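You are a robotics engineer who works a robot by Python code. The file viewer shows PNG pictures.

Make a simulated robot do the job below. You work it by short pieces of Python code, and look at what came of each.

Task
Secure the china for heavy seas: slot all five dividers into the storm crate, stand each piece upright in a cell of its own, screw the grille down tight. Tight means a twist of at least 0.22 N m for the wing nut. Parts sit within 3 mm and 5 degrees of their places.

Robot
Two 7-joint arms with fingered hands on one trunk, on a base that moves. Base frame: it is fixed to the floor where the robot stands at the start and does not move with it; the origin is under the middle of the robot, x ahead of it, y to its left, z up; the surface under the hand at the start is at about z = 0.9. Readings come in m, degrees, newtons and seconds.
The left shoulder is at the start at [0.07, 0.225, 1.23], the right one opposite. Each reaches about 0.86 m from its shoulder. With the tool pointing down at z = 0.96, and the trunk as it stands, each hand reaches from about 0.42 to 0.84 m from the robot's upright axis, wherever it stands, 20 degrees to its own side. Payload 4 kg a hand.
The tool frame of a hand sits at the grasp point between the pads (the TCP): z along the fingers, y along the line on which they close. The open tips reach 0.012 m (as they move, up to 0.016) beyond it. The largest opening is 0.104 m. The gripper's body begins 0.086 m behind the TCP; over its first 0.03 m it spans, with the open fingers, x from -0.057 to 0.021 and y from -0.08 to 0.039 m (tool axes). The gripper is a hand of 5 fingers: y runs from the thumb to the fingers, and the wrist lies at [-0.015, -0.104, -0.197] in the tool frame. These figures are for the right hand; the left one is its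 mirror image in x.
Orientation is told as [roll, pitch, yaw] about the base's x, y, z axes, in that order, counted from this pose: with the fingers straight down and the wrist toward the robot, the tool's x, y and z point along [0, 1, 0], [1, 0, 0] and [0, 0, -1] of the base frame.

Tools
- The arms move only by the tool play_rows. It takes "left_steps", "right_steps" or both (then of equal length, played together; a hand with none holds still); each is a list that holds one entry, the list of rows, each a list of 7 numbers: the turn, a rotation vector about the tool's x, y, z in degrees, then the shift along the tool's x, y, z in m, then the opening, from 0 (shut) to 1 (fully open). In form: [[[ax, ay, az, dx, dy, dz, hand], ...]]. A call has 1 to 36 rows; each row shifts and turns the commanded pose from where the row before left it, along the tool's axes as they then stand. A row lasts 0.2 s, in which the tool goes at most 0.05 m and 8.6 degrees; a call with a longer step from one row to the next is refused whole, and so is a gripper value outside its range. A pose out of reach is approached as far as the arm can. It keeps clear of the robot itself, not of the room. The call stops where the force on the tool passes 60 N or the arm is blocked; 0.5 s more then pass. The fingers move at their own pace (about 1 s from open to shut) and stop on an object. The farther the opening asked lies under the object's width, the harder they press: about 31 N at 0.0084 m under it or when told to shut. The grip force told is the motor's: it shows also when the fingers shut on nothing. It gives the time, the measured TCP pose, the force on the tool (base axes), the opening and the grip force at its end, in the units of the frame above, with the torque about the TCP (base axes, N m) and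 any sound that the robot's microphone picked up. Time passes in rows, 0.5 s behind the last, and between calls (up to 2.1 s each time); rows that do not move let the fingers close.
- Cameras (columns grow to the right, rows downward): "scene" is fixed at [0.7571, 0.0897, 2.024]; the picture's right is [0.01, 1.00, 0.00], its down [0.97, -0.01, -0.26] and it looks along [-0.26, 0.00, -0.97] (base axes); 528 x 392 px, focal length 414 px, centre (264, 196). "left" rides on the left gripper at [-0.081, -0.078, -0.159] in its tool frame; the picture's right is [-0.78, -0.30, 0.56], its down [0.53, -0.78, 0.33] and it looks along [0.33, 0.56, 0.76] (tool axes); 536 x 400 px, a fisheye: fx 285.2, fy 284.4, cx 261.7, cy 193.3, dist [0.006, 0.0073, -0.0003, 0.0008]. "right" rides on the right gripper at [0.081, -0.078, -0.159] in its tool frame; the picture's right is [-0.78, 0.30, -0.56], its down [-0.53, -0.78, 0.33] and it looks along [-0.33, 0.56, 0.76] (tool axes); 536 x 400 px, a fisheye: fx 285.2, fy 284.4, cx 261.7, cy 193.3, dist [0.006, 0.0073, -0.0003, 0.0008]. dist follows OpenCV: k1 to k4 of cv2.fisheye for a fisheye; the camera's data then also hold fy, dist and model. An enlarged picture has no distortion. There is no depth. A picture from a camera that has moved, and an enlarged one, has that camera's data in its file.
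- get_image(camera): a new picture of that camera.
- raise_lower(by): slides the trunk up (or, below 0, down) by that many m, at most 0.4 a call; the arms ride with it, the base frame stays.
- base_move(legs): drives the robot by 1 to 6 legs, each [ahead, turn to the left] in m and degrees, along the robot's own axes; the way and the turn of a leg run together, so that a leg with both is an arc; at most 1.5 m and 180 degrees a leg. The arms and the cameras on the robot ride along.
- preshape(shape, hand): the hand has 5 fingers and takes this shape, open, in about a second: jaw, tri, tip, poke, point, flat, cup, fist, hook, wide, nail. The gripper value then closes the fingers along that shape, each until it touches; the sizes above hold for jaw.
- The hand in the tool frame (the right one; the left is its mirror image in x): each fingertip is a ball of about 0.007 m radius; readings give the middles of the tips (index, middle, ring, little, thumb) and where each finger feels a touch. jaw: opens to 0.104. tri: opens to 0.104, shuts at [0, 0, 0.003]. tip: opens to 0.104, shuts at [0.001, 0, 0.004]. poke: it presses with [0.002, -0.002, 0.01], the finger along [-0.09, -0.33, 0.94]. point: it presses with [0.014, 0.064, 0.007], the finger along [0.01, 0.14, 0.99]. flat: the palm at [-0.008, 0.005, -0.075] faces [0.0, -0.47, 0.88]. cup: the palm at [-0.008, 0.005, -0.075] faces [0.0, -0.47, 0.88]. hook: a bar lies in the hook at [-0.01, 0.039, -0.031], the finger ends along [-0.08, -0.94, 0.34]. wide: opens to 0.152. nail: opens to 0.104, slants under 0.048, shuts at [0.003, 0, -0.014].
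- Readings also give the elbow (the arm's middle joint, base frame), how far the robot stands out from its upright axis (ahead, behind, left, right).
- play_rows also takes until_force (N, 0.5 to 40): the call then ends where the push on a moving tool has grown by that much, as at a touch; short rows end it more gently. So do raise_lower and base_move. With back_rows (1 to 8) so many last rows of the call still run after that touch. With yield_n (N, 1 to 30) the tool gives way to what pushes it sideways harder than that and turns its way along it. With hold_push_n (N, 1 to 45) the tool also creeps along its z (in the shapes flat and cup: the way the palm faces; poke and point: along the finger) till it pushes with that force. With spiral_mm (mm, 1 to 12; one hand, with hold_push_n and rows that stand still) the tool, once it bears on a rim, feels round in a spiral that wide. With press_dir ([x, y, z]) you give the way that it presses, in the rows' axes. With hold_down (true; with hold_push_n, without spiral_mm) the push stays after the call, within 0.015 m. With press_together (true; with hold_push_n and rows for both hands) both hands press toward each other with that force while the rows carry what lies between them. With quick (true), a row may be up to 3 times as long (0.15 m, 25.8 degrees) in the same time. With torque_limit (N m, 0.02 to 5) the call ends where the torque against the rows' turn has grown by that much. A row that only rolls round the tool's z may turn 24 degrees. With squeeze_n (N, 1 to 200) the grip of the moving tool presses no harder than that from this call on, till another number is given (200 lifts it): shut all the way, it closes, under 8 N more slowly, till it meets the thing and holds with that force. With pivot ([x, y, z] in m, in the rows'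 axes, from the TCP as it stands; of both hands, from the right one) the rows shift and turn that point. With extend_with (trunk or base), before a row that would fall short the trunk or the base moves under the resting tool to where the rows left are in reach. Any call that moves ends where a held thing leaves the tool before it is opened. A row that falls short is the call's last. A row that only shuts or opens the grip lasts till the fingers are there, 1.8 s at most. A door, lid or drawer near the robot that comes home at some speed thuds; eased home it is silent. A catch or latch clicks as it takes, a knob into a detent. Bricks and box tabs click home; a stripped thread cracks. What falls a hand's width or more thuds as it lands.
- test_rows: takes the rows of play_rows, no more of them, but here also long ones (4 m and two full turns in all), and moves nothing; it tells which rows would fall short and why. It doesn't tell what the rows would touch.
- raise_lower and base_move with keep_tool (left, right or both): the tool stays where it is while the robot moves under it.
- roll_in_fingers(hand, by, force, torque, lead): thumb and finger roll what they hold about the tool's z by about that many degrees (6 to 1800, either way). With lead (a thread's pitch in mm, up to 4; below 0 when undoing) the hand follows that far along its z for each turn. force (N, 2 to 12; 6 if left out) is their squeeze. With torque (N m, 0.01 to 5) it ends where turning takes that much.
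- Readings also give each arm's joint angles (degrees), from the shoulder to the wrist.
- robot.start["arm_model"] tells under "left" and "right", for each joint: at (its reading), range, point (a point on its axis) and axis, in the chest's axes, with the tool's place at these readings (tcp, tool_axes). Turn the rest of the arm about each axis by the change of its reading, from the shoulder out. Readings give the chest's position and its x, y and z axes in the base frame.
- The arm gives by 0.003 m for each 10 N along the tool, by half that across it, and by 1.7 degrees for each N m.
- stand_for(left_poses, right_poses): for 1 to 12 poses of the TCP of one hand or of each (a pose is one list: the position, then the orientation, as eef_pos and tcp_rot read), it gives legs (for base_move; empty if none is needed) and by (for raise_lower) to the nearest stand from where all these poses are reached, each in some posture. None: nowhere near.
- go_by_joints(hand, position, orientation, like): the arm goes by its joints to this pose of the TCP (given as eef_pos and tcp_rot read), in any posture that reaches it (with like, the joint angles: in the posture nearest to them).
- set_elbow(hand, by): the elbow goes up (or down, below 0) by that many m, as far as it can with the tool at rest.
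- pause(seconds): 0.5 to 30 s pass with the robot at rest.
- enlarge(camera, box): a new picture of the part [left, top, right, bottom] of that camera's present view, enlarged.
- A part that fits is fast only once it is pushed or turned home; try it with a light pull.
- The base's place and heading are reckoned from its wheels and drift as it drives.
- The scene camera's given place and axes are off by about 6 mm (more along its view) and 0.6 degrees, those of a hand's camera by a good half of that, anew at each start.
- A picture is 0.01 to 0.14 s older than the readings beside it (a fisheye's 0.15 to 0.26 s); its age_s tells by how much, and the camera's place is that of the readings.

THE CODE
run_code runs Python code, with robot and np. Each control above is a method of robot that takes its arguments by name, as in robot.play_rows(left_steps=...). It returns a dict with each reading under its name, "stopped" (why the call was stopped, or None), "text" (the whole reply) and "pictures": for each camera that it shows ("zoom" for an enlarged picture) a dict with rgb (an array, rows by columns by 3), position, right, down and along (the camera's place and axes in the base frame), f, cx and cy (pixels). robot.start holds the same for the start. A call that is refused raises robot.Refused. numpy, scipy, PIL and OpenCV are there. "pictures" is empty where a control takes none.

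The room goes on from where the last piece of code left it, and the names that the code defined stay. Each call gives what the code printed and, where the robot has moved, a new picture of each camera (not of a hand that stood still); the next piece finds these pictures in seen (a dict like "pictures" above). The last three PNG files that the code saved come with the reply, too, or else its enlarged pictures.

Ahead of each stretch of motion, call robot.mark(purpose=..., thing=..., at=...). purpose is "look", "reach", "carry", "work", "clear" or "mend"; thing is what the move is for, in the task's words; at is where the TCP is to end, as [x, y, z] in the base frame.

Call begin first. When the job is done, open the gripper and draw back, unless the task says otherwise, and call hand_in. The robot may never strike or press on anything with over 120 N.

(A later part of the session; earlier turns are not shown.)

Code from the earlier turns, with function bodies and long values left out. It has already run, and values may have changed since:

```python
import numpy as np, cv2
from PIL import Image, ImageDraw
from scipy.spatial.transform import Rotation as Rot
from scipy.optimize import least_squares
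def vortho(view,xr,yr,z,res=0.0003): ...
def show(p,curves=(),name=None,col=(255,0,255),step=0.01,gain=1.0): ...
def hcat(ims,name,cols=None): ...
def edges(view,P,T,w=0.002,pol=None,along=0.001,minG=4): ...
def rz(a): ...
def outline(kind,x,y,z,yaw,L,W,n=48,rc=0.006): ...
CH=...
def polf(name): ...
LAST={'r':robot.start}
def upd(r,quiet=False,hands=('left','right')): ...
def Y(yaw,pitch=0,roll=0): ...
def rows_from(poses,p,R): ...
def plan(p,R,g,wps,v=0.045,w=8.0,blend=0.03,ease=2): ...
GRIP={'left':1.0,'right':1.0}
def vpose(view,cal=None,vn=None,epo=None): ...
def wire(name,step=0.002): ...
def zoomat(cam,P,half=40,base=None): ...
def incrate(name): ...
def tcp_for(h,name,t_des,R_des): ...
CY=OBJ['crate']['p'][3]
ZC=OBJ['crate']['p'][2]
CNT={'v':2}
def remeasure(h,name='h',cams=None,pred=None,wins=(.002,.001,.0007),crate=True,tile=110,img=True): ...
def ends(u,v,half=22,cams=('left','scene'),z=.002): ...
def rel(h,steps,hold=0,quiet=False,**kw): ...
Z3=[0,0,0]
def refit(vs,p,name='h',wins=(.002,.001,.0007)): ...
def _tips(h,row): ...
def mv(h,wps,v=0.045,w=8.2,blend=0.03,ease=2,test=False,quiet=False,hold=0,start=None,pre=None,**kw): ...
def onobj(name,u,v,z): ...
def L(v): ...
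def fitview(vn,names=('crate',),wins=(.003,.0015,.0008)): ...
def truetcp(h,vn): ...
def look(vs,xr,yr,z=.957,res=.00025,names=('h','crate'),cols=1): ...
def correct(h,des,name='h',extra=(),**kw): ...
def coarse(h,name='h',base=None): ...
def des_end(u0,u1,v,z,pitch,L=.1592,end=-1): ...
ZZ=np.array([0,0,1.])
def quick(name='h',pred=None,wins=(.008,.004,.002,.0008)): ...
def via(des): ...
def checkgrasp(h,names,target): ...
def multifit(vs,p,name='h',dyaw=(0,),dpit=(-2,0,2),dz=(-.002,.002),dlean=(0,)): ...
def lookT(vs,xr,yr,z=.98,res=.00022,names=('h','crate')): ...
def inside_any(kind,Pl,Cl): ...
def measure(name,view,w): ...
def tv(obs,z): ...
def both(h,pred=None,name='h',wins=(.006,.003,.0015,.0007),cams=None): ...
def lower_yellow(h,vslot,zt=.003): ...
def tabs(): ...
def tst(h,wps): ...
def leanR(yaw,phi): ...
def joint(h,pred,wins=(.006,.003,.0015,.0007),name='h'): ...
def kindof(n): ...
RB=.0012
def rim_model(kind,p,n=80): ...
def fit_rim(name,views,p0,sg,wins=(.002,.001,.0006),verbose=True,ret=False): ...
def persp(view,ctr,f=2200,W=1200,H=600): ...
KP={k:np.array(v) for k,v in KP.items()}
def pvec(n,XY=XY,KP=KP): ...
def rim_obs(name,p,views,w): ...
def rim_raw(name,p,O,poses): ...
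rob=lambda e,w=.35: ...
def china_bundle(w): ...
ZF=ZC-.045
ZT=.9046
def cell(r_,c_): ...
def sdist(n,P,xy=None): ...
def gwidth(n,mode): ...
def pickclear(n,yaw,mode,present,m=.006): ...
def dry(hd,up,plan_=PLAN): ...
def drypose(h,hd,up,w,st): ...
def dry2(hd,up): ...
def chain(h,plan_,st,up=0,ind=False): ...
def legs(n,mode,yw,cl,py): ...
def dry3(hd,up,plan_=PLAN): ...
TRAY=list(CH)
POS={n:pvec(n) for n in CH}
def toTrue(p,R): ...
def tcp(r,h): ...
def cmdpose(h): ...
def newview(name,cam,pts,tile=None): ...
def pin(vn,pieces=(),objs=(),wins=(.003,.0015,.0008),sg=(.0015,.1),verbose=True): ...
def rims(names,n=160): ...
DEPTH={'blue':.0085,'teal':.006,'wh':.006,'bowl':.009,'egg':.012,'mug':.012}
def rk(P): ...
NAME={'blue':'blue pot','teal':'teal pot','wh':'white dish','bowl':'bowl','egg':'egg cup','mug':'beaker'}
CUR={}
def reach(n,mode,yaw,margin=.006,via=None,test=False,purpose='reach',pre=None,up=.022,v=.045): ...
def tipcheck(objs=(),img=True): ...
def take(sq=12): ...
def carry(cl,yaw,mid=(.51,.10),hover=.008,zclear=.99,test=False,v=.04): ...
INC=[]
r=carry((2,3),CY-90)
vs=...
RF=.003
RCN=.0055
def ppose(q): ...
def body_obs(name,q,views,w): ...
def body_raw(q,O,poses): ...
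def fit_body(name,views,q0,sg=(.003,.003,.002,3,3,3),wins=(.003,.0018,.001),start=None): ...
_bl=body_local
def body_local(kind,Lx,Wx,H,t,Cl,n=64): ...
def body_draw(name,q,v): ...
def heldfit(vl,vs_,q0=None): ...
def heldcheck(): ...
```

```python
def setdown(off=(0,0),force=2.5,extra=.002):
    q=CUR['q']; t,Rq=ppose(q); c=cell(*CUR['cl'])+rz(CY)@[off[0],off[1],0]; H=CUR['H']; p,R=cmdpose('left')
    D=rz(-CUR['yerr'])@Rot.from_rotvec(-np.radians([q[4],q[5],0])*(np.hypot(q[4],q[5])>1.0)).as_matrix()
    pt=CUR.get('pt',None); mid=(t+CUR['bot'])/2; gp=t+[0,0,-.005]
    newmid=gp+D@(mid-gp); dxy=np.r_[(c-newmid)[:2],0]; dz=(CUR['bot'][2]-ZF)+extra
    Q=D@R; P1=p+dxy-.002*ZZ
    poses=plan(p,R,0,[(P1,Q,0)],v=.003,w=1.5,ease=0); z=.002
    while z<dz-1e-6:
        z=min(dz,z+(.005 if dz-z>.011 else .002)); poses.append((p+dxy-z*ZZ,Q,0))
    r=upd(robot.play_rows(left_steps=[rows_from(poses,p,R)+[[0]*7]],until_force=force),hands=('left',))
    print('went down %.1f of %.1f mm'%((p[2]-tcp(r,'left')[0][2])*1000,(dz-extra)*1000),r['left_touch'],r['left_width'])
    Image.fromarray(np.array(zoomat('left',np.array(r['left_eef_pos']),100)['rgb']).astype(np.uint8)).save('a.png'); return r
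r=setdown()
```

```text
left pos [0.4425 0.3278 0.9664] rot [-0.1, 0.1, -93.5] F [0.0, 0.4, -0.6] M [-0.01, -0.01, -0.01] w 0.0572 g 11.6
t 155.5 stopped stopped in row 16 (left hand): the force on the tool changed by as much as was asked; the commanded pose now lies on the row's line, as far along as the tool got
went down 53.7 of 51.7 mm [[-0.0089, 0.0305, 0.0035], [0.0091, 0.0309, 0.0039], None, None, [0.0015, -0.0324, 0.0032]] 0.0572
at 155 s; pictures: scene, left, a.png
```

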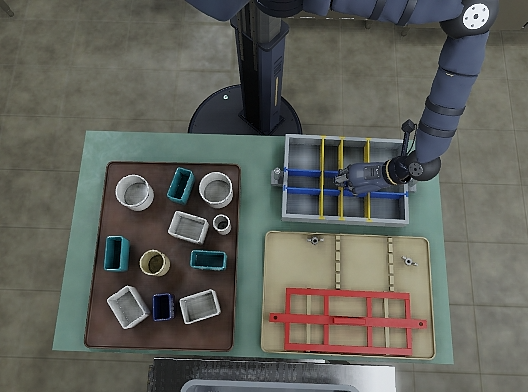

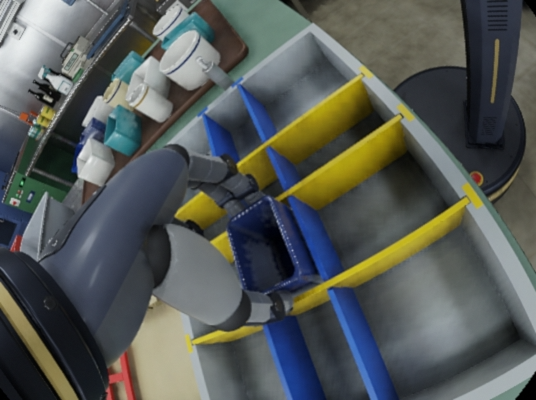

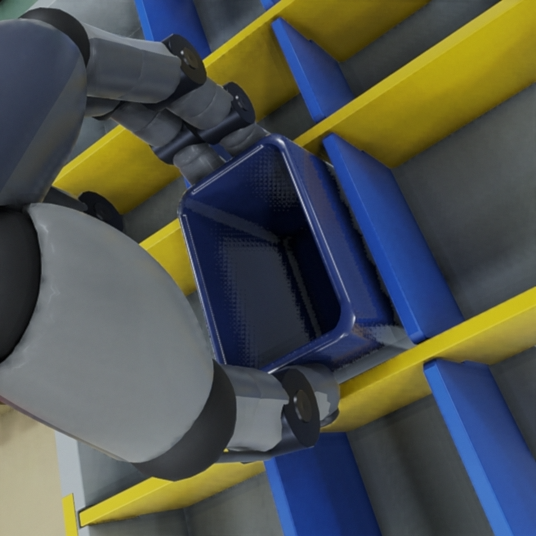

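```python
def release(m=.0035,up=.03):
    n=CUR['n']; op=min(1,(CUR['w']+2*m)/.104); p,R=cmdpose('left')
    robot.mark(purpose='clear',thing=NAME[kindof(n)],at=rk(p+up*ZZ))
    rows=[[0,0,0,0,0,0,op]]+rows_from([(p+z*up*ZZ,R,op) for z in (.25,.65,1)],p,R)
    r=upd(robot.play_rows(left_steps=[rows]),hands=('left',)); GRIP['left']=op
    k=kindof(n); c=cell(*CUR['cl']); POS[n]=np.r_[c[:2],KP[k][0]+ZF-ZT,CUR['q'][3]-CUR['yerr'],KP[k][1:4]]; INC.append(n); return r
def outvia(x=.52,y=.12,z=1.04,yaw=None): return [(np.array([x,y,z]),Y(yaw if yaw is not None else CUR['pyaw']),None)]
r=release()
p,R=cmdpose('left')
r=reach('wh2','n',POS['wh2'][3]-90,via=outvia(.53,.16,1.035,-80))
if r: vn=tipcheck()
```

```text
left pos [0.4421 0.3277 0.9978] rot [0.0, 0.1, -93.5] F [0.3, 0.1, 0.1] M [0.01, 0.04, -0.01] w 0.0704 g 0.0
t 157.3 stopped None
18 every row is in reach
left pos [ 0.7584 -0.2578  0.9872] rot [0.0, 0.0, -54.9] F [0.2, 0.6, 0.4] M [0.01, 0.01, -0.01] w 0.0778 g 0.1
t 161.6 stopped None
L49 shift mm [-0.48  0.27  0.68] deg [-0.06  0.01 -0.09] n 260 med 0.07
rim points found {'mug': 58, 'teal3': 60, 'blue2': 73, 'wh2': 63, 'wh3': 0}
gap fingers 6.6 thumb 6.3 | sideways -0.1 | tips over rim [20.2 20.7 21.2] rot [ -0.  -0. -55.]
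to go [ -0.    0.1 -26.8]
at 162 s; pictures: scene, left, a.png
```

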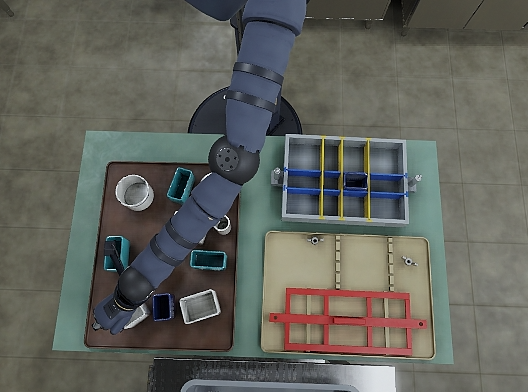

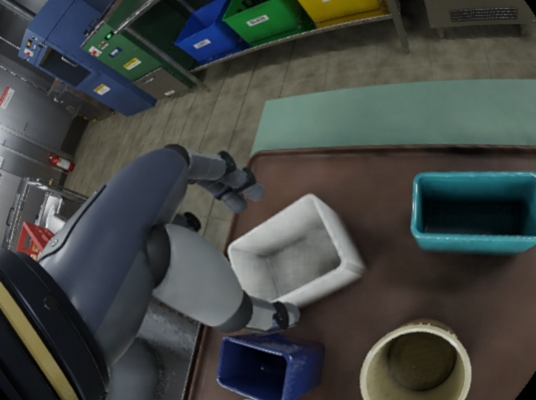

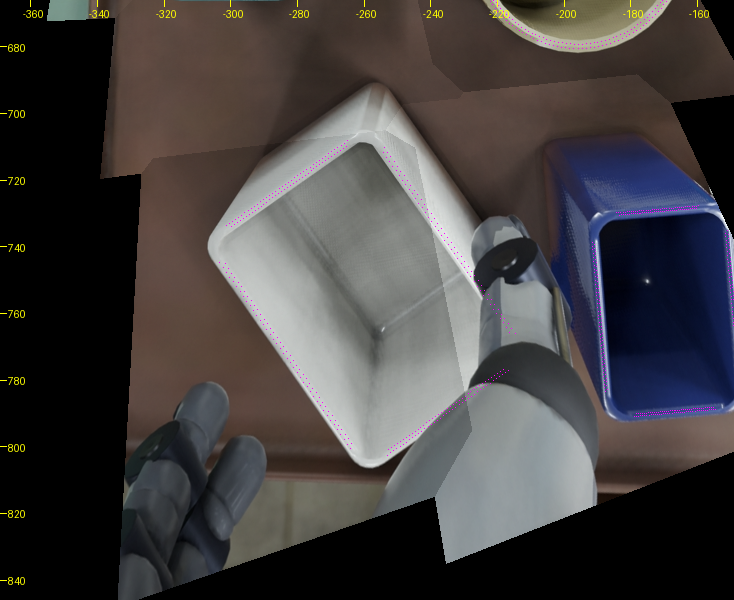

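```python
r=take()
```

```text
left pos [ 0.7578 -0.2574  0.958 ] rot [-0.1, 0.0, -54.9] F [0.4, 0.1, 1.1] M [0.03, -0.03, 0.03] w 0.0778 g 0.0
t 163.2 stopped None
left pos [ 0.7581 -0.2571  0.958 ] rot [0.0, 0.0, -54.9] F [0.7, 0.1, -0.4] M [0.02, 0.01, -0.02] w 0.0589 g 12.0
t 164.5 stopped None
tips [[-0.0088, 0.0349, 0.0042], [0.0093, 0.0351, 0.004], [0.0004, -0.0383, 0.0032]] touch [[-0.0094, 0.0294, 0.004], [0.0096, 0.0303, 0.0045], None, None, [0.0003, -0.0326, 0.0036]]
at 164 s; pictures: scene, left
```

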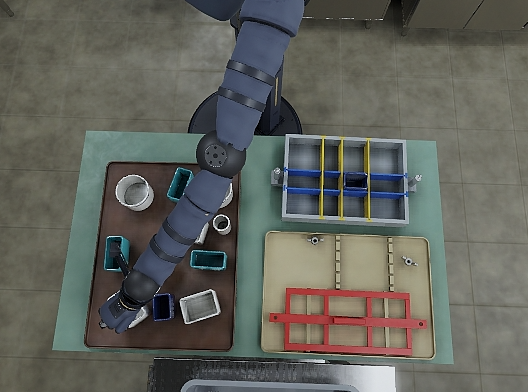

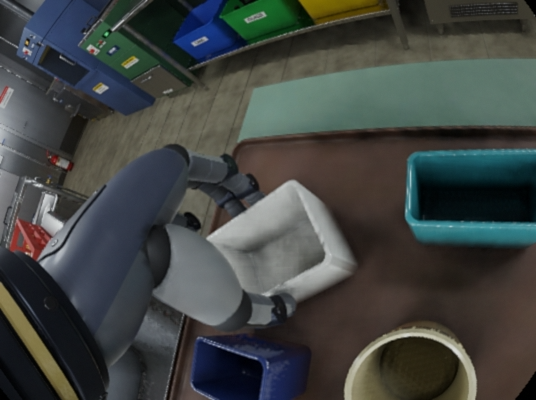

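```python
r=carry((1,3),CY-90,mid=(.52,.13),hover=.010)
if r: vs=heldcheck()
```

```text
23 every row is in reach
left pos [0.3677 0.3368 1.0214] rot [-0.3, 0.1, -93.8] F [-0.3, -0.1, -1.5] M [-0.01, 0.06, 0.0] w 0.0566 g 11.6
t 169.8 stopped None
touch [[-0.0093, 0.03, 0.0046], [0.0091, 0.0302, 0.0043], None, None, [0.0001, -0.033, 0.0027]]
L50 shift mm [ 1.53  0.06 -0.46] deg [ 0.01  0.03 -0.11] n 174 med 0.08
inliers [21, 51, 53, 29] | tcp-cell [ 1.6  1.2 66.5] | top-cell [ 1.8  3.6 71.4] | bottom-cell [ 1.8  3.9 12.1] | yaw err 0.05 tilt [0.29 0.01]
at 170 s; pictures: scene, left, a.png
```

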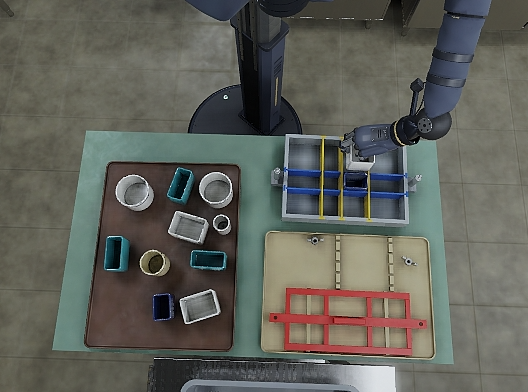

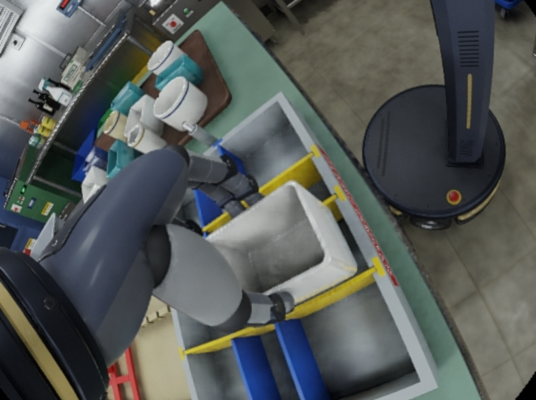

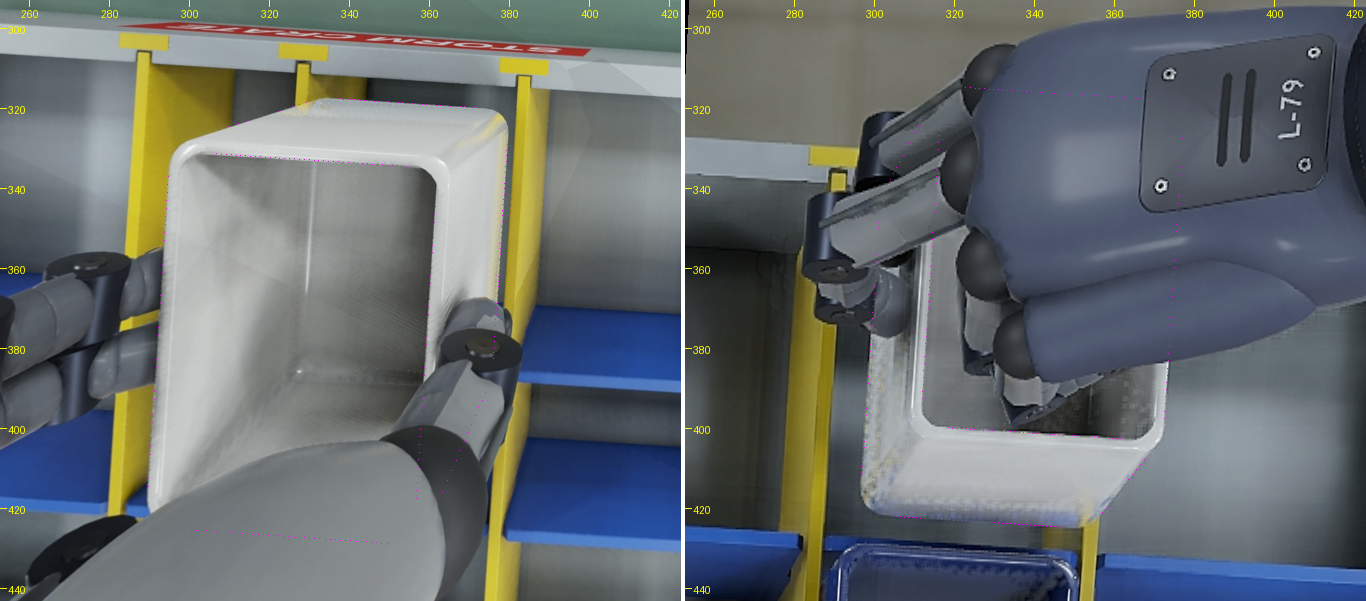

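```python
r=setdown()
```

```text
left pos [0.3663 0.3317 0.9667] rot [-0.3, 0.1, -93.8] F [0.3, -0.2, -0.6] M [-0.04, -0.03, -0.03] w 0.0564 g 11.8
t 173.4 stopped stopped in row 15 (left hand): the force on the tool changed by as much as was asked; the commanded pose now lies on the row's line, as far along as the tool got
went down 55.4 of 57.1 mm [[-0.0094, 0.03, 0.0038], [0.0098, 0.03, 0.0033], None, None, [0.0, -0.0327, 0.0022]] 0.0564
at 173 s; pictures: scene, left, a.png
```

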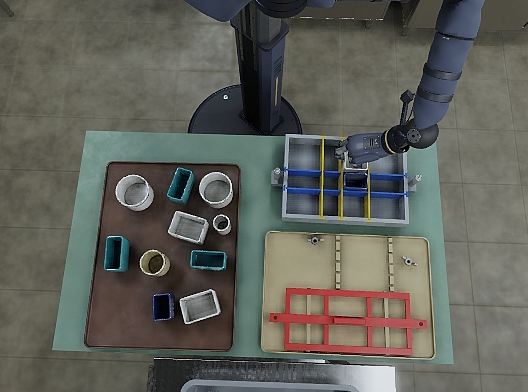

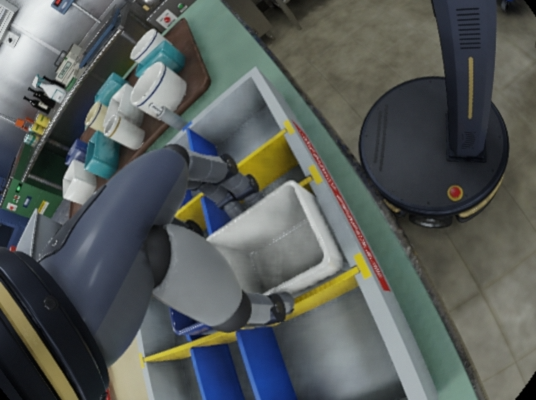

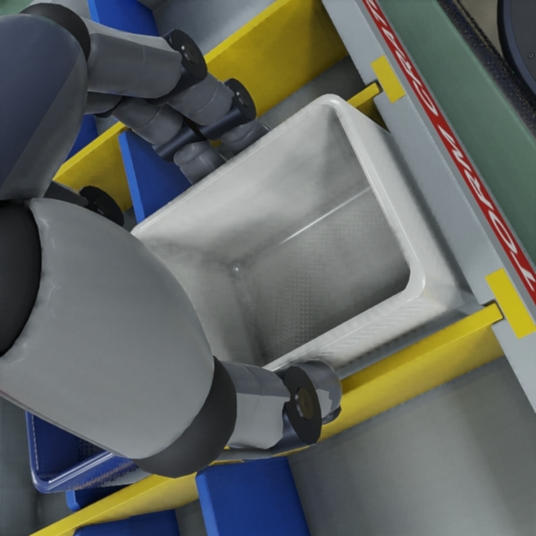

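```python
r=release()
r=reach('teal1','l',POS['teal1'][3],margin=.005,via=[(np.array([.45,.24,1.035]),Y(-75),None),(np.array([.49,.08,1.035]),Y(-45),.8)])
if r: vn=tipcheck()
```

```text
left pos [0.3662 0.3329 0.9981] rot [-0.2, 0.1, -93.7] F [0.6, 0.4, 0.5] M [0.0, 0.01, 0.0] w 0.0703 g 0.0
t 175.3 stopped None
15 left hand would fall short: row 10, 11, 12, 13, 14, 15, 16 (row 10: joint 1, 2, 5 at its end (1 is at the shoulder); short by 0.013 m and 2.0 degrees; another posture of the arm reaches the last pose; with extend_with the robot looks for a place from which the rows are in reach)
at 175 s; pictures: scene, left
```

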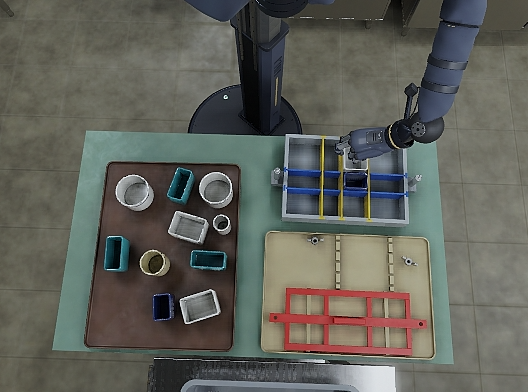

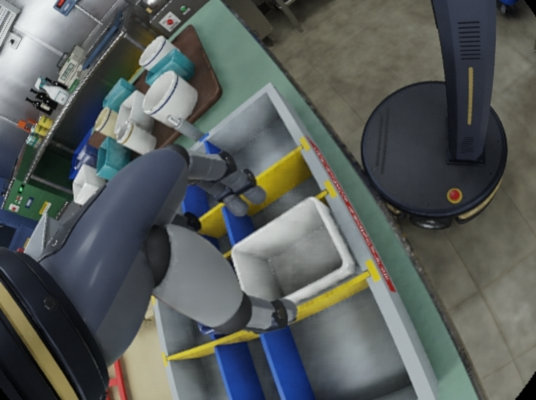

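```python
print(r if r else '',LAST['r']['left_joint angles'],LAST['r']['left_elbow'])
def fullleg(n,mode,yaw,cl,pyaw,via,mid=(.52,.12),zclear=.985,st=None,pre=()):
    k=kindof(n); H=KP[k][0]-ZT; below=H-DEPTH[k]+.0035; zc=zclear+below; g=np.r_[POS[n][:2],POS[n][2]-DEPTH[k]+.0035]; c=cell(*cl)
    w=list(pre)+[(a,b) for a,b,_ in via]+[(g+[0,0,.06],Y(yaw)),(g,Y(yaw)),(np.r_[g[:2],zc],Y(yaw)),(np.r_[mid,zc],Y((yaw+pyaw)/2)),(np.r_[c[:2],zc],Y(pyaw)),(np.r_[c[:2],ZF+below],Y(pyaw)),(np.r_[c[:2],ZF+below+.03],Y(pyaw))]
    t=robot.test_rows(left_steps=[rows_from([(a,b,.5) for a,b in w],*(st or cmdpose('left')))])['text'].split('\n')[0]; print(n,cl,len(pre)+len(via),'|',t[:150]); return w
st=cmdpose('left')
for via in ([(np.array([.50,.26,1.035]),Y(-60),None),(np.array([.56,.05,1.035]),Y(-25),None)],
            [(np.array([.52,.28,1.035]),Y(-40),None),(np.array([.56,.05,1.035]),Y(-18),None)],
            [(np.array([.56,.2,1.035]),Y(-60),None),(np.array([.62,.0,1.035]),Y(-25),None)]):
    fullleg('teal1','l',-18,(1,2),CY,via,st=st)
via=[(np.array([.53,.2,1.035]),Y(-60),None)]
fullleg('teal3','l',0,(1,2),CY,via,st=st)
fullleg('teal2','l',-94,(1,2),CY,via,st=st)
fullleg('teal2','l',-94,(1,2),CY-180,via,st=st)
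fullleg('teal1','n',-108,(2,4),CY,[(np.array([.48,.15,1.035]),Y(-100),None)],st=st)
```

```text
[85.4, 138.9, -134.1, 103.5, 130.2, -51.8, -119.1] [0.1802, 0.4497, 1.4208]
teal1 (1, 2) 2 | left hand would fall short: row 3, 4, 5, 6 (row 3: joint 2, 5 at its end (1 is at the shoulder); short by 0.21 m and 7.0 degrees; another posture of t
teal1 (1, 2) 2 | left hand would fall short: row 2, 3, 4, 5, 6 (row 2: joint 2, 5 at its end (1 is at the shoulder); short by 0.013 m and 1.0 degrees; another posture 
teal1 (1, 2) 2 | every row is in reach
teal3 (1, 2) 1 | left hand would fall short: row 2, 3, 4, 5 (row 2: joint 2, 5 at its end (1 is at the shoulder); short by 0.289 m and 35.0 degrees; another posture of
teal2 (1, 2) 1 | left hand would fall short: row 7, 8 (row 7: joint 2, 3 at its end (1 is at the shoulder); short by 0.065 m and 0.0 degrees; another posture of the ar
teal2 (1, 2) 1 | every row is in reach
teal1 (2, 4) 1 | every row is in reach
at 175 s; pictures: scene
```

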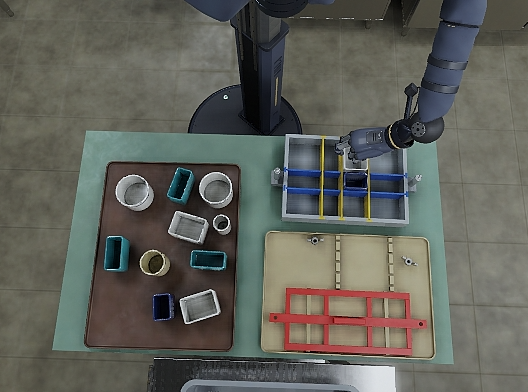

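```python
yw=POS['teal1'][3]-90; print(pickclear('teal1',yw,'n',TRAY,m=.005))
r=reach('teal1','n',yw,margin=.004,via=[(np.array([.42,.24,1.04]),Y(-97),None)])
if r: vn=tipcheck(); print(r['left_joint angles'],r['left_elbow'])
```

```text
(np.float64(10.4), 'bowl1', 'thumb')
14 every row is in reach
left pos [ 0.4422 -0.1387  0.9854] rot [-0.1, -0.2, -107.9] F [0.7, 0.2, -1.0] M [-0.01, 0.0, -0.02] w 0.0538 g 0.2
t 178.5 stopped None
L51 shift mm [-0.28 -0.75  4.9 ] deg [-0.04 -0.01 -0.09] n 218 med 0.07
rim points found {'bowl1': 58, 'bowl2': 29, 'egg': 0, 'teal1': 75, 'wh1': 47}
gap fingers 5.7 thumb 4.7 | sideways -0.2 | tips over rim [23.2 23.  23.7] rot [  -0.1   -0.2 -108. ]
to go [  0.3   0.4 -29.4]
[69.4, 61.1, -109.2, 109.3, 79.7, -23.3, -20.4] [0.512, 0.2169, 1.3463]
at 178 s; pictures: scene, left, a.png
```

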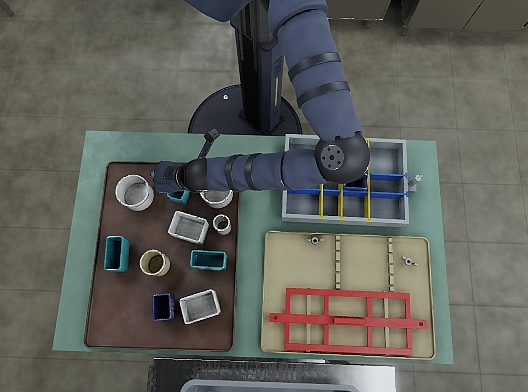

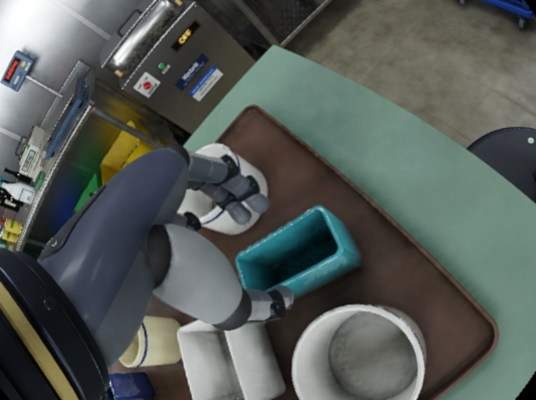

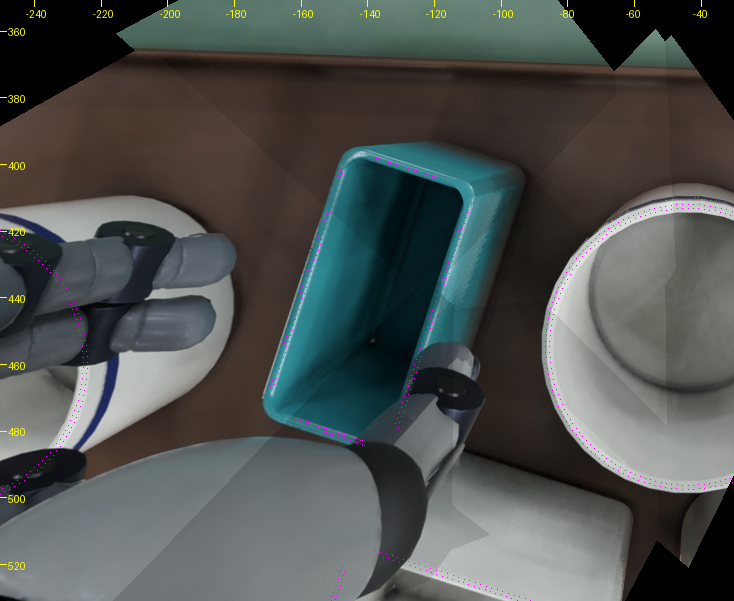

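```python
tipcheck(); print(LAST['r']['left_eef_pos'], POS['teal1'])
```

```text
L52 shift mm [-0.28 -0.75  4.9 ] deg [-0.05 -0.01 -0.09] n 218 med 0.07
rim points found {'bowl1': 58, 'bowl2': 29, 'egg': 0, 'teal1': 75, 'wh1': 47}
gap fingers 5.7 thumb 4.7 | sideways -0.2 | tips over rim [23.2 23.  23.7] rot [  -0.1   -0.2 -108. ]
to go [  0.3   0.4 -29.4]
[0.4422, -0.1387, 0.9854] [  0.4406  -0.1403   0.964  -18.0338   0.087    0.043    0.0035]
at 178 s; pictures: a.png
```

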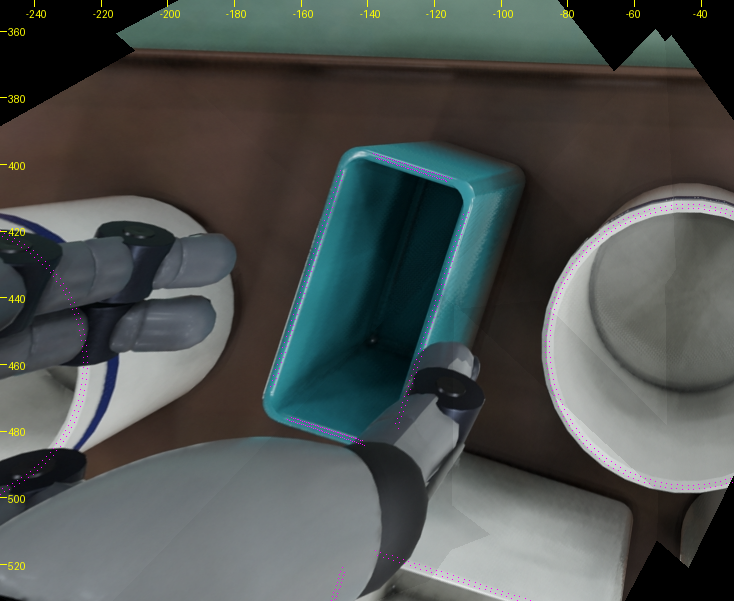

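```python
r=upd(robot.pause(seconds=0.5),hands=('left',)); tipcheck()
```

```text
left pos [ 0.4424 -0.1389  0.9854] rot [0.0, -0.2, -107.9] F [0.1, -0.3, -0.3] M [-0.02, 0.02, -0.02] w 0.0538 g 0.1
t 179.0 stopped None
L53 shift mm [-0.73  0.34 -0.14] deg [-0.01  0.02 -0.12] n 199 med 0.07
rim points found {'bowl1': 57, 'bowl2': 27, 'egg': 0, 'teal1': 64, 'wh1': 47}
gap fingers 4.9 thumb 5.4 | sideways -0.8 | tips over rim [18.  17.8 18.6] rot [  -0.    -0.2 -108. ]
to go [  0.7  -0.5 -24.3]
at 179 s; pictures: scene, a.png
```

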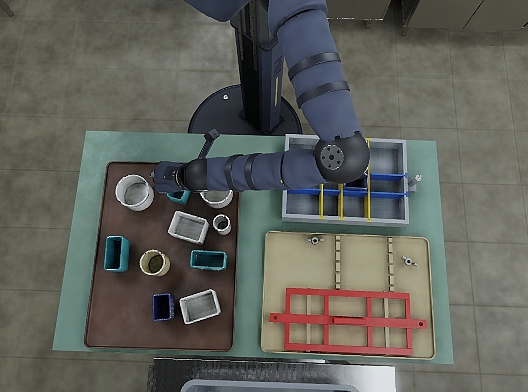

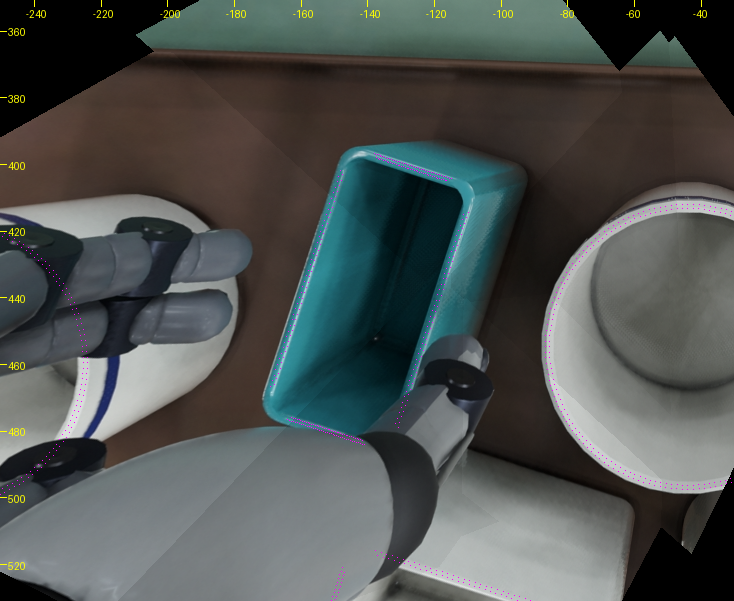

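```python
robot.mark(purpose='reach',thing=NAME['teal'],at=rk(CUR['g']))
r=take()
r2=carry((2,4),CY,mid=(.52,.12),test=True)
```

```text
left pos [ 0.4433 -0.1398  0.9606] rot [0.0, -0.2, -107.9] F [0.0, -0.2, 0.6] M [0.0, -0.01, 0.03] w 0.0538 g 0.1
t 180.5 stopped None
left pos [ 0.4435 -0.14    0.9604] rot [0.0, -0.2, -107.9] F [-0.8, 0.7, -0.4] M [-0.02, 0.02, -0.03] w 0.0389 g 11.5
t 181.6 stopped None
tips [[-0.0094, 0.026, 0.0037], [0.009, 0.0256, 0.0031], [-0.0004, -0.0273, 0.0033]] touch [[-0.009, 0.0212, 0.0042], [0.0075, 0.021, 0.0039], None, None, [0.0002, -0.0226, 0.0027]]
20 every row is in reach
at 182 s; pictures: scene, left
```

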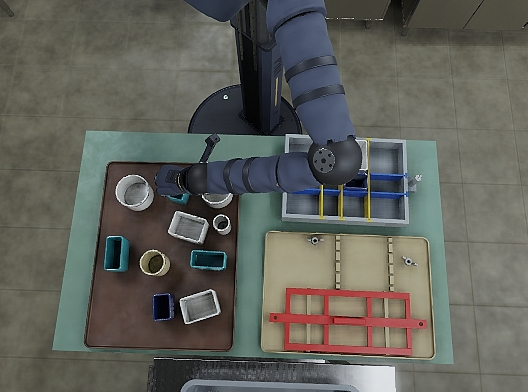

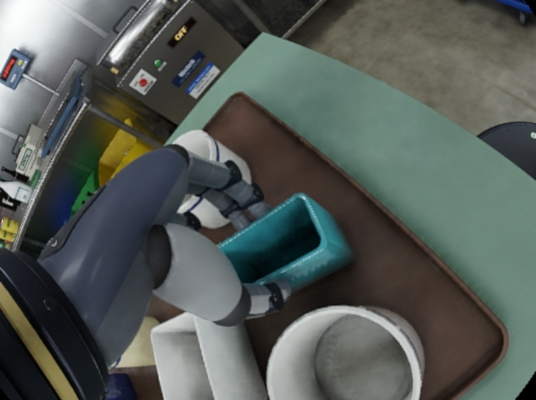

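```python
r=carry((2,4),CY,mid=(.52,.12))
if r is not None and not r['stopped']: heldcheck()
```

```text
20 every row is in reach
left pos [0.4464 0.4145 1.0205] rot [0.2, 0.1, -3.9] F [-1.2, 0.5, -1.1] M [0.01, 0.02, -0.04] w 0.0368 g 12.2
t 186.2 stopped None
touch [[-0.0089, 0.0211, 0.004], [0.0092, 0.0213, 0.0039], None, None, [-0.0004, -0.0225, 0.0029]]
L54 shift mm [ 1.52  0.31 -2.18] deg [-0.01 -0.02  0.04] n 194 med 0.11
inliers [27, 46, 48, 9] | tcp-cell [ 1.2  0.3 63.9] | top-cell [ 1.2  0.4 69.8] | bottom-cell [ 0.7  1.3 10.3] | yaw err -0.07 tilt [0.83 0.49]
at 186 s; pictures: scene, left, a.png
```

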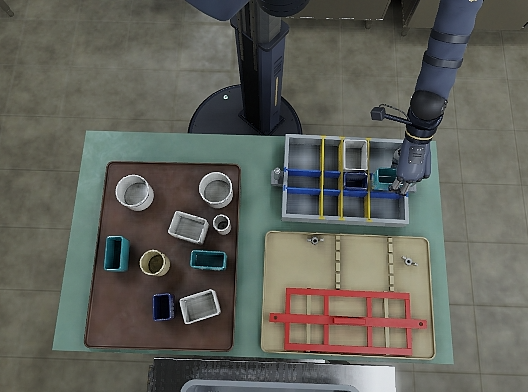

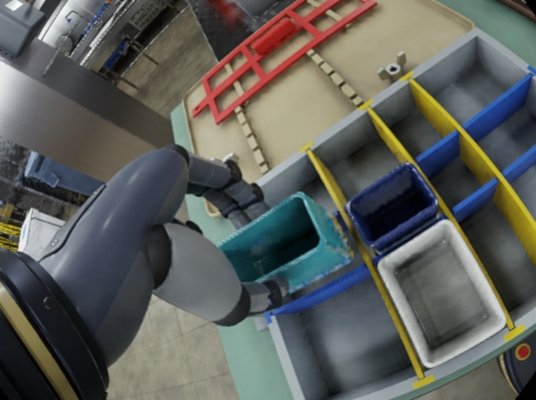

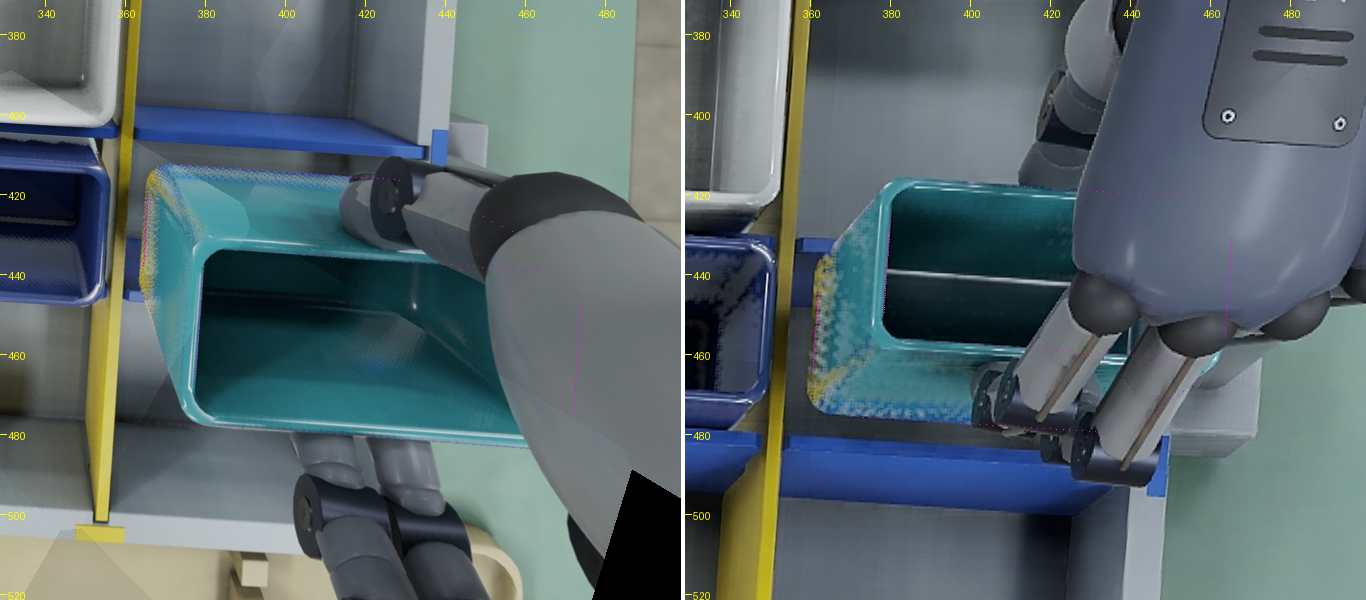

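```python
r=setdown()
```

```text
left pos [0.4463 0.4133 0.9675] rot [0.2, 0.0, -3.9] F [0.2, -1.3, -0.8] M [0.0, 0.0, -0.02] w 0.0368 g 11.5
t 189.8 stopped stopped in row 15 (left hand): the force on the tool changed by as much as was asked; the commanded pose now lies on the row's line, as far along as the tool got
went down 52.4 of 55.3 mm [[-0.0092, 0.0204, 0.0038], [0.009, 0.0196, 0.004], None, None, [-0.0014, -0.0224, 0.0024]] 0.0368
at 190 s; pictures: scene, left, a.png
```

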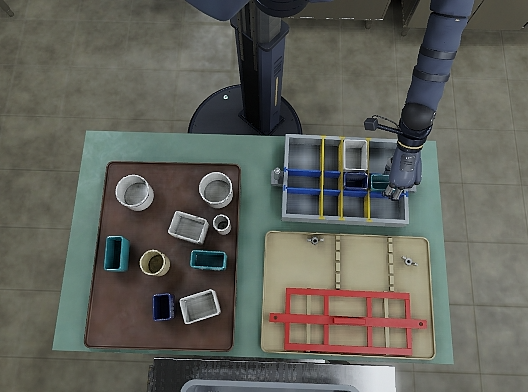

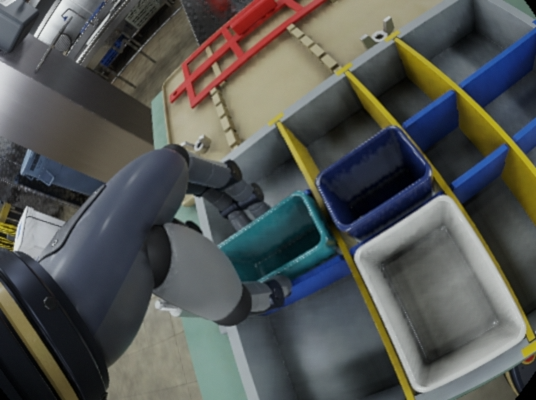

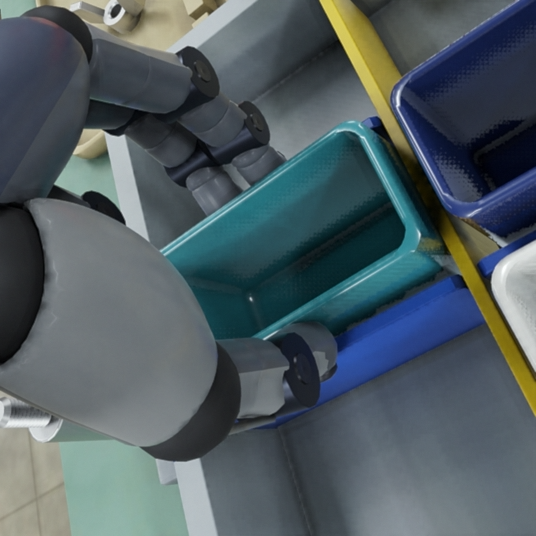

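```python
r=upd(robot.pause(seconds=0.6),hands=('left',)); print(r.get('left_mean force')); heldcheck()
```

```text
left pos [0.4462 0.4132 0.9676] rot [0.2, 0.1, -3.9] F [0.8, -0.1, 0.3] M [-0.01, 0.0, -0.01] w 0.0368 g 11.7
t 190.4 stopped None
[0.14, 0.04, -1.39]
L55 shift mm [1.69 0.05 0.41] deg [ 0.01 -0.02 -0.1 ] n 169 med 0.10
inliers [23, 47, 22, 13] | tcp-cell [ 1.5 -1.4 13.7] | top-cell [ 0.7 -1.4 14.8] | bottom-cell [ -0.3   2.2 -44.5] | yaw err 1.94 tilt [3.49 0.74]
at 190 s; pictures: scene, a.png
```

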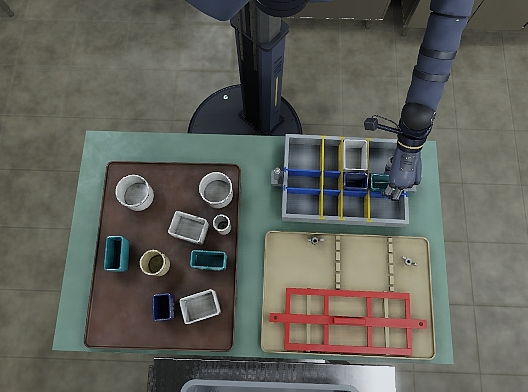

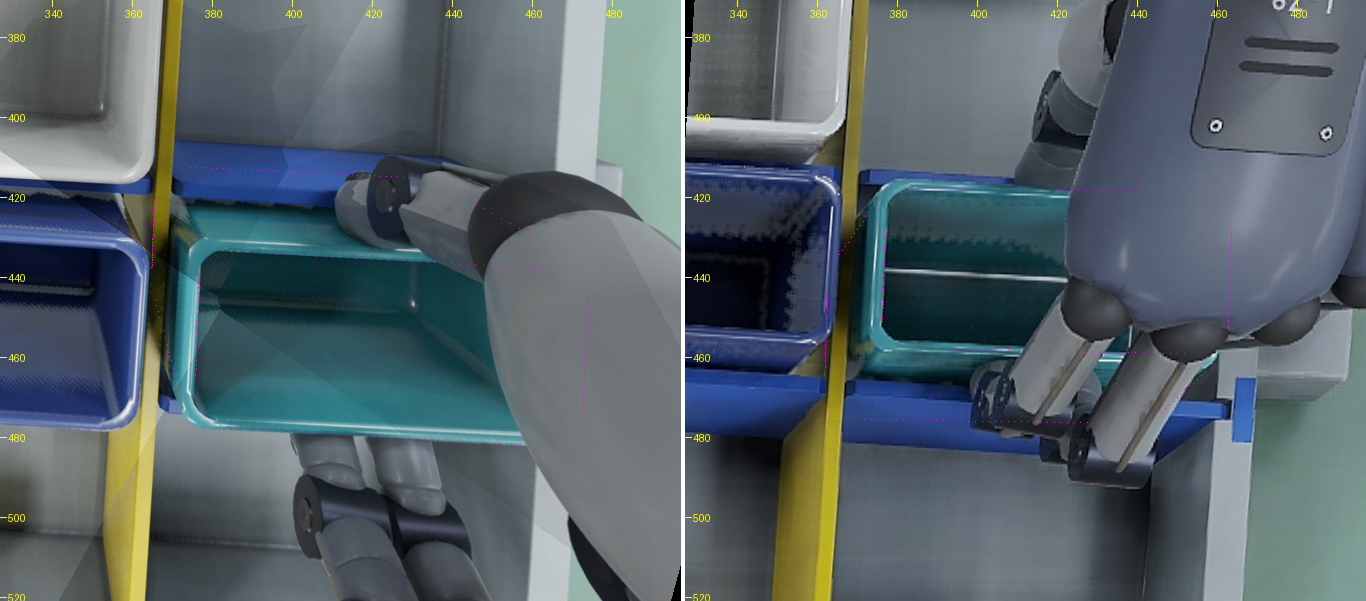

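```python
r=rel('left',[(-.001*ZZ,Z3)]*3,hold=3); print(r['left_touch'])
```

```text
left pos [0.4459 0.4134 0.967 ] rot [0.0, -0.3, -3.9] F [-0.4, 1.0, 4.1] M [-0.04, -0.13, 0.02] w 0.0371 g 11.9
t 191.6 stopped None
mean F [-0.08, 0.46, 4.69]
[[-0.0099, 0.0224, 0.0071], [0.0098, 0.0206, 0.0059], None, None, [-0.0015, -0.0231, 0.0022]]
at 192 s; pictures: scene
```

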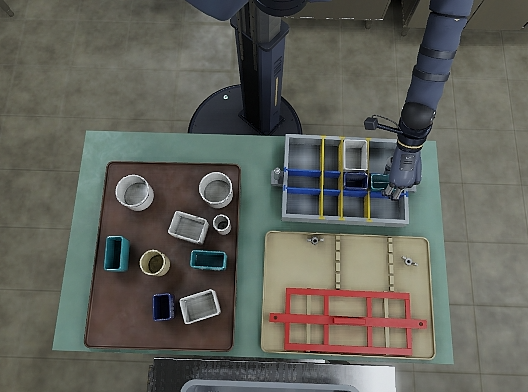

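```python
def release(m=.0035,up=.03,ease=0):
    n=CUR['n']; op=min(1,(CUR['w']+2*m)/.104); p,R=cmdpose('left')
    robot.mark(purpose='clear',thing=NAME[kindof(n)],at=rk(p+up*ZZ))
    rows=([[0,0,0,0,0,-ease,0]] if ease else [])+[[0,0,0,0,0,0,op]]+rows_from([(p+z*up*ZZ,R,op) for z in (.25,.65,1)],p,R)
    r=upd(robot.play_rows(left_steps=[rows]),hands=('left',)); GRIP['left']=op
    k=kindof(n); c=cell(*CUR['cl']); POS[n]=np.r_[c[:2],KP[k][0]+ZF-ZT,CUR['q'][3]-CUR['yerr'],KP[k][1:4]]; INC.append(n); return r
r=release(ease=.0015)
DEPTH['teal']=.005; DEPTH['wh']=.005; print(DEPTH)
print(pickclear('teal2',-94,'l',TRAY), LAST['r']['left_joints'] if 'left_joints' in LAST['r'] else [k for k in LAST['r'] if 'joint' in k])
Image.fromarray(np.array(zoomat('left',cell(2,4),120)['rgb']).astype(np.uint8)).save('a.png')
```

```text
left pos [0.4466 0.4136 0.9969] rot [0.2, 0.2, -3.9] F [-0.8, -0.3, 0.5] M [0.01, 0.0, 0.01] w 0.0505 g 0.1
t 194.0 stopped None
{'blue': 0.0085, 'teal': 0.005, 'wh': 0.005, 'bowl': 0.009, 'egg': 0.012, 'mug': 0.012}
(np.float64(29.4), 'wh1', 'f2') ['left_joint angles', 'right_joint angles', "left joints allow a turn about the tool's z of"]
at 194 s; pictures: scene, left, a.png
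```

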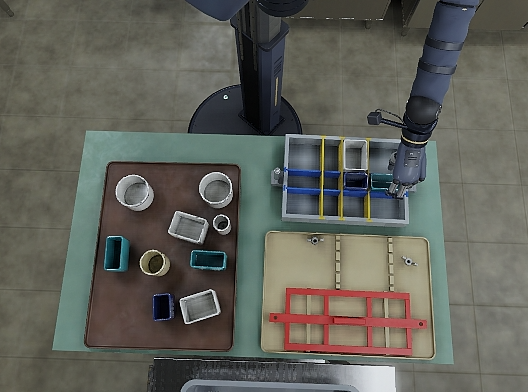

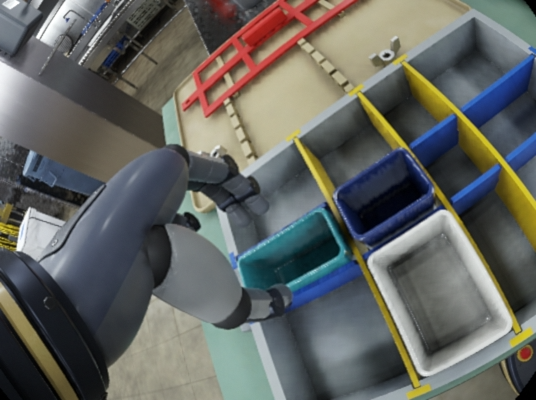

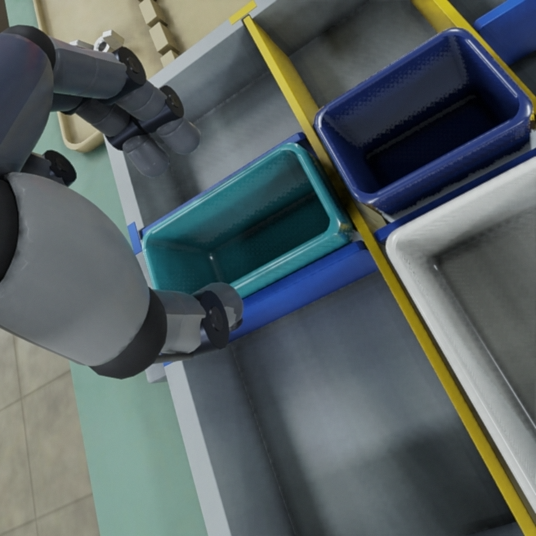

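```python
print(LAST['r']['left_joint angles']); print([ (j['range']) for j in robot.start['arm_model']['left']['joints']] if 'joints' in robot.start['arm_model']['left'] else robot.start['arm_model']['left'].keys())
r=reach('teal2','l',POS['teal2'][3]-180,via=[((.46,.39,1.03),None,None)],test=True); print(POS['teal2'])
```

```text
[84.4, 145.2, -136.7, 107.2, 46.7, -5.1, 33.4]
dict_keys(['at', 'range', 'point', 'axis', 'slides', 'tcp', 'tool_axes'])
15 every row is in reach
[ 0.6417 -0.0605  0.964  85.9649  0.087   0.043   0.0035]
at 194 s; pictures: scene
```

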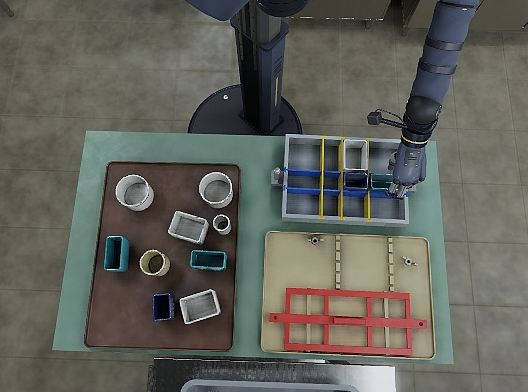

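```python
print(robot.start['arm_model']['left']['range'])
y=POS['teal2'][3]-180
via=[(np.array([.46,.39,1.03]),Y(CY),None)]
for py in (CY,CY-180):
    fullleg('teal2','l',y,(1,2),py,via)
    fullleg('teal2','l',y,(1,2),py,via+[(np.array([.58,.2,1.04]),Y(-50),None)])
print(gwidth('teal2','l'))
```

```text
[[-66.0, 170.0], [-23.0, 147.0], [-147.0, 147.0], [2.0, 144.0], [-164.0, 164.0], [-115.0, 115.0], [-172.0, 172.0]]
teal2 (1, 2) 1 | left hand would fall short: row 7, 8 (row 7: joint 2, 3 at its end (1 is at the shoulder); short by 0.065 m and 0.0 degrees; another posture of the ar
teal2 (1, 2) 2 | every row is in reach
teal2 (1, 2) 1 | every row is in reach
teal2 (1, 2) 2 | every row is in reach
0.08695267513206302
at 194 s; pictures: scene
```

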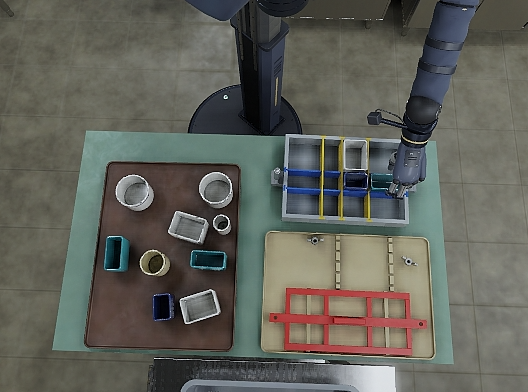

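```python
def reach(n,mode,yaw,margin=.006,via=None,test=False,purpose='reach',pre=None,up=.022,v=.045):
    k=kindof(n); w=gwidth(n,mode); op=min(1,(w+2*margin+.002)/.104); Q=Y(yaw)
    g=np.r_[POS[n][:2],POS[n][2]-DEPTH[k]+.0035]+Q[:,1]*.0005; pg=np.r_[g[:2],POS[n][2]+up]
    p,R=cmdpose('left'); wps=[(np.array(a,float),(R if b is None else b),(GRIP['left'] if c is None else c)) for a,b,c in (via or [])]+[(np.r_[g[:2],pg[2]+.035],Q,op),(pg,Q,op)]
    rows=rows_from(plan(p,R,GRIP['left'],wps,v,8.2,.025,2),p,R)
    t=robot.test_rows(left_steps=[rows+[[0,0,0,0,0,float(pg[2]-g[2]),op]]])['text'].split('\n')[0]; print(len(rows),t)
    if test or 'every row' not in t: return None
    robot.mark(purpose=purpose,thing=NAME[k],at=rk(g))
    r=upd(robot.play_rows(left_steps=[rows+[[0,0,0,0,0,0,op]]*3]),hands=('left',)); GRIP['left']=op
    CUR.update(n=n,mode=mode,yaw=yaw,g=g,w=w); return r
r=reach('teal2','l',y,via=[((.46,.39,1.03),None,None),((.58,.2,1.04),Y(-50),.75)])
if r is not None and not r['stopped']: tipcheck()
```

```text
16 left hand would fall short: row 14, 15, 16, 17 (row 14: joint 1 at its end (1 is at the shoulder); short by 0.016 m and 3.0 degrees; another posture of the arm reaches the last pose; with extend_with the robot looks for a place from which the rows are in reach)
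at 194 s; pictures: scene
```

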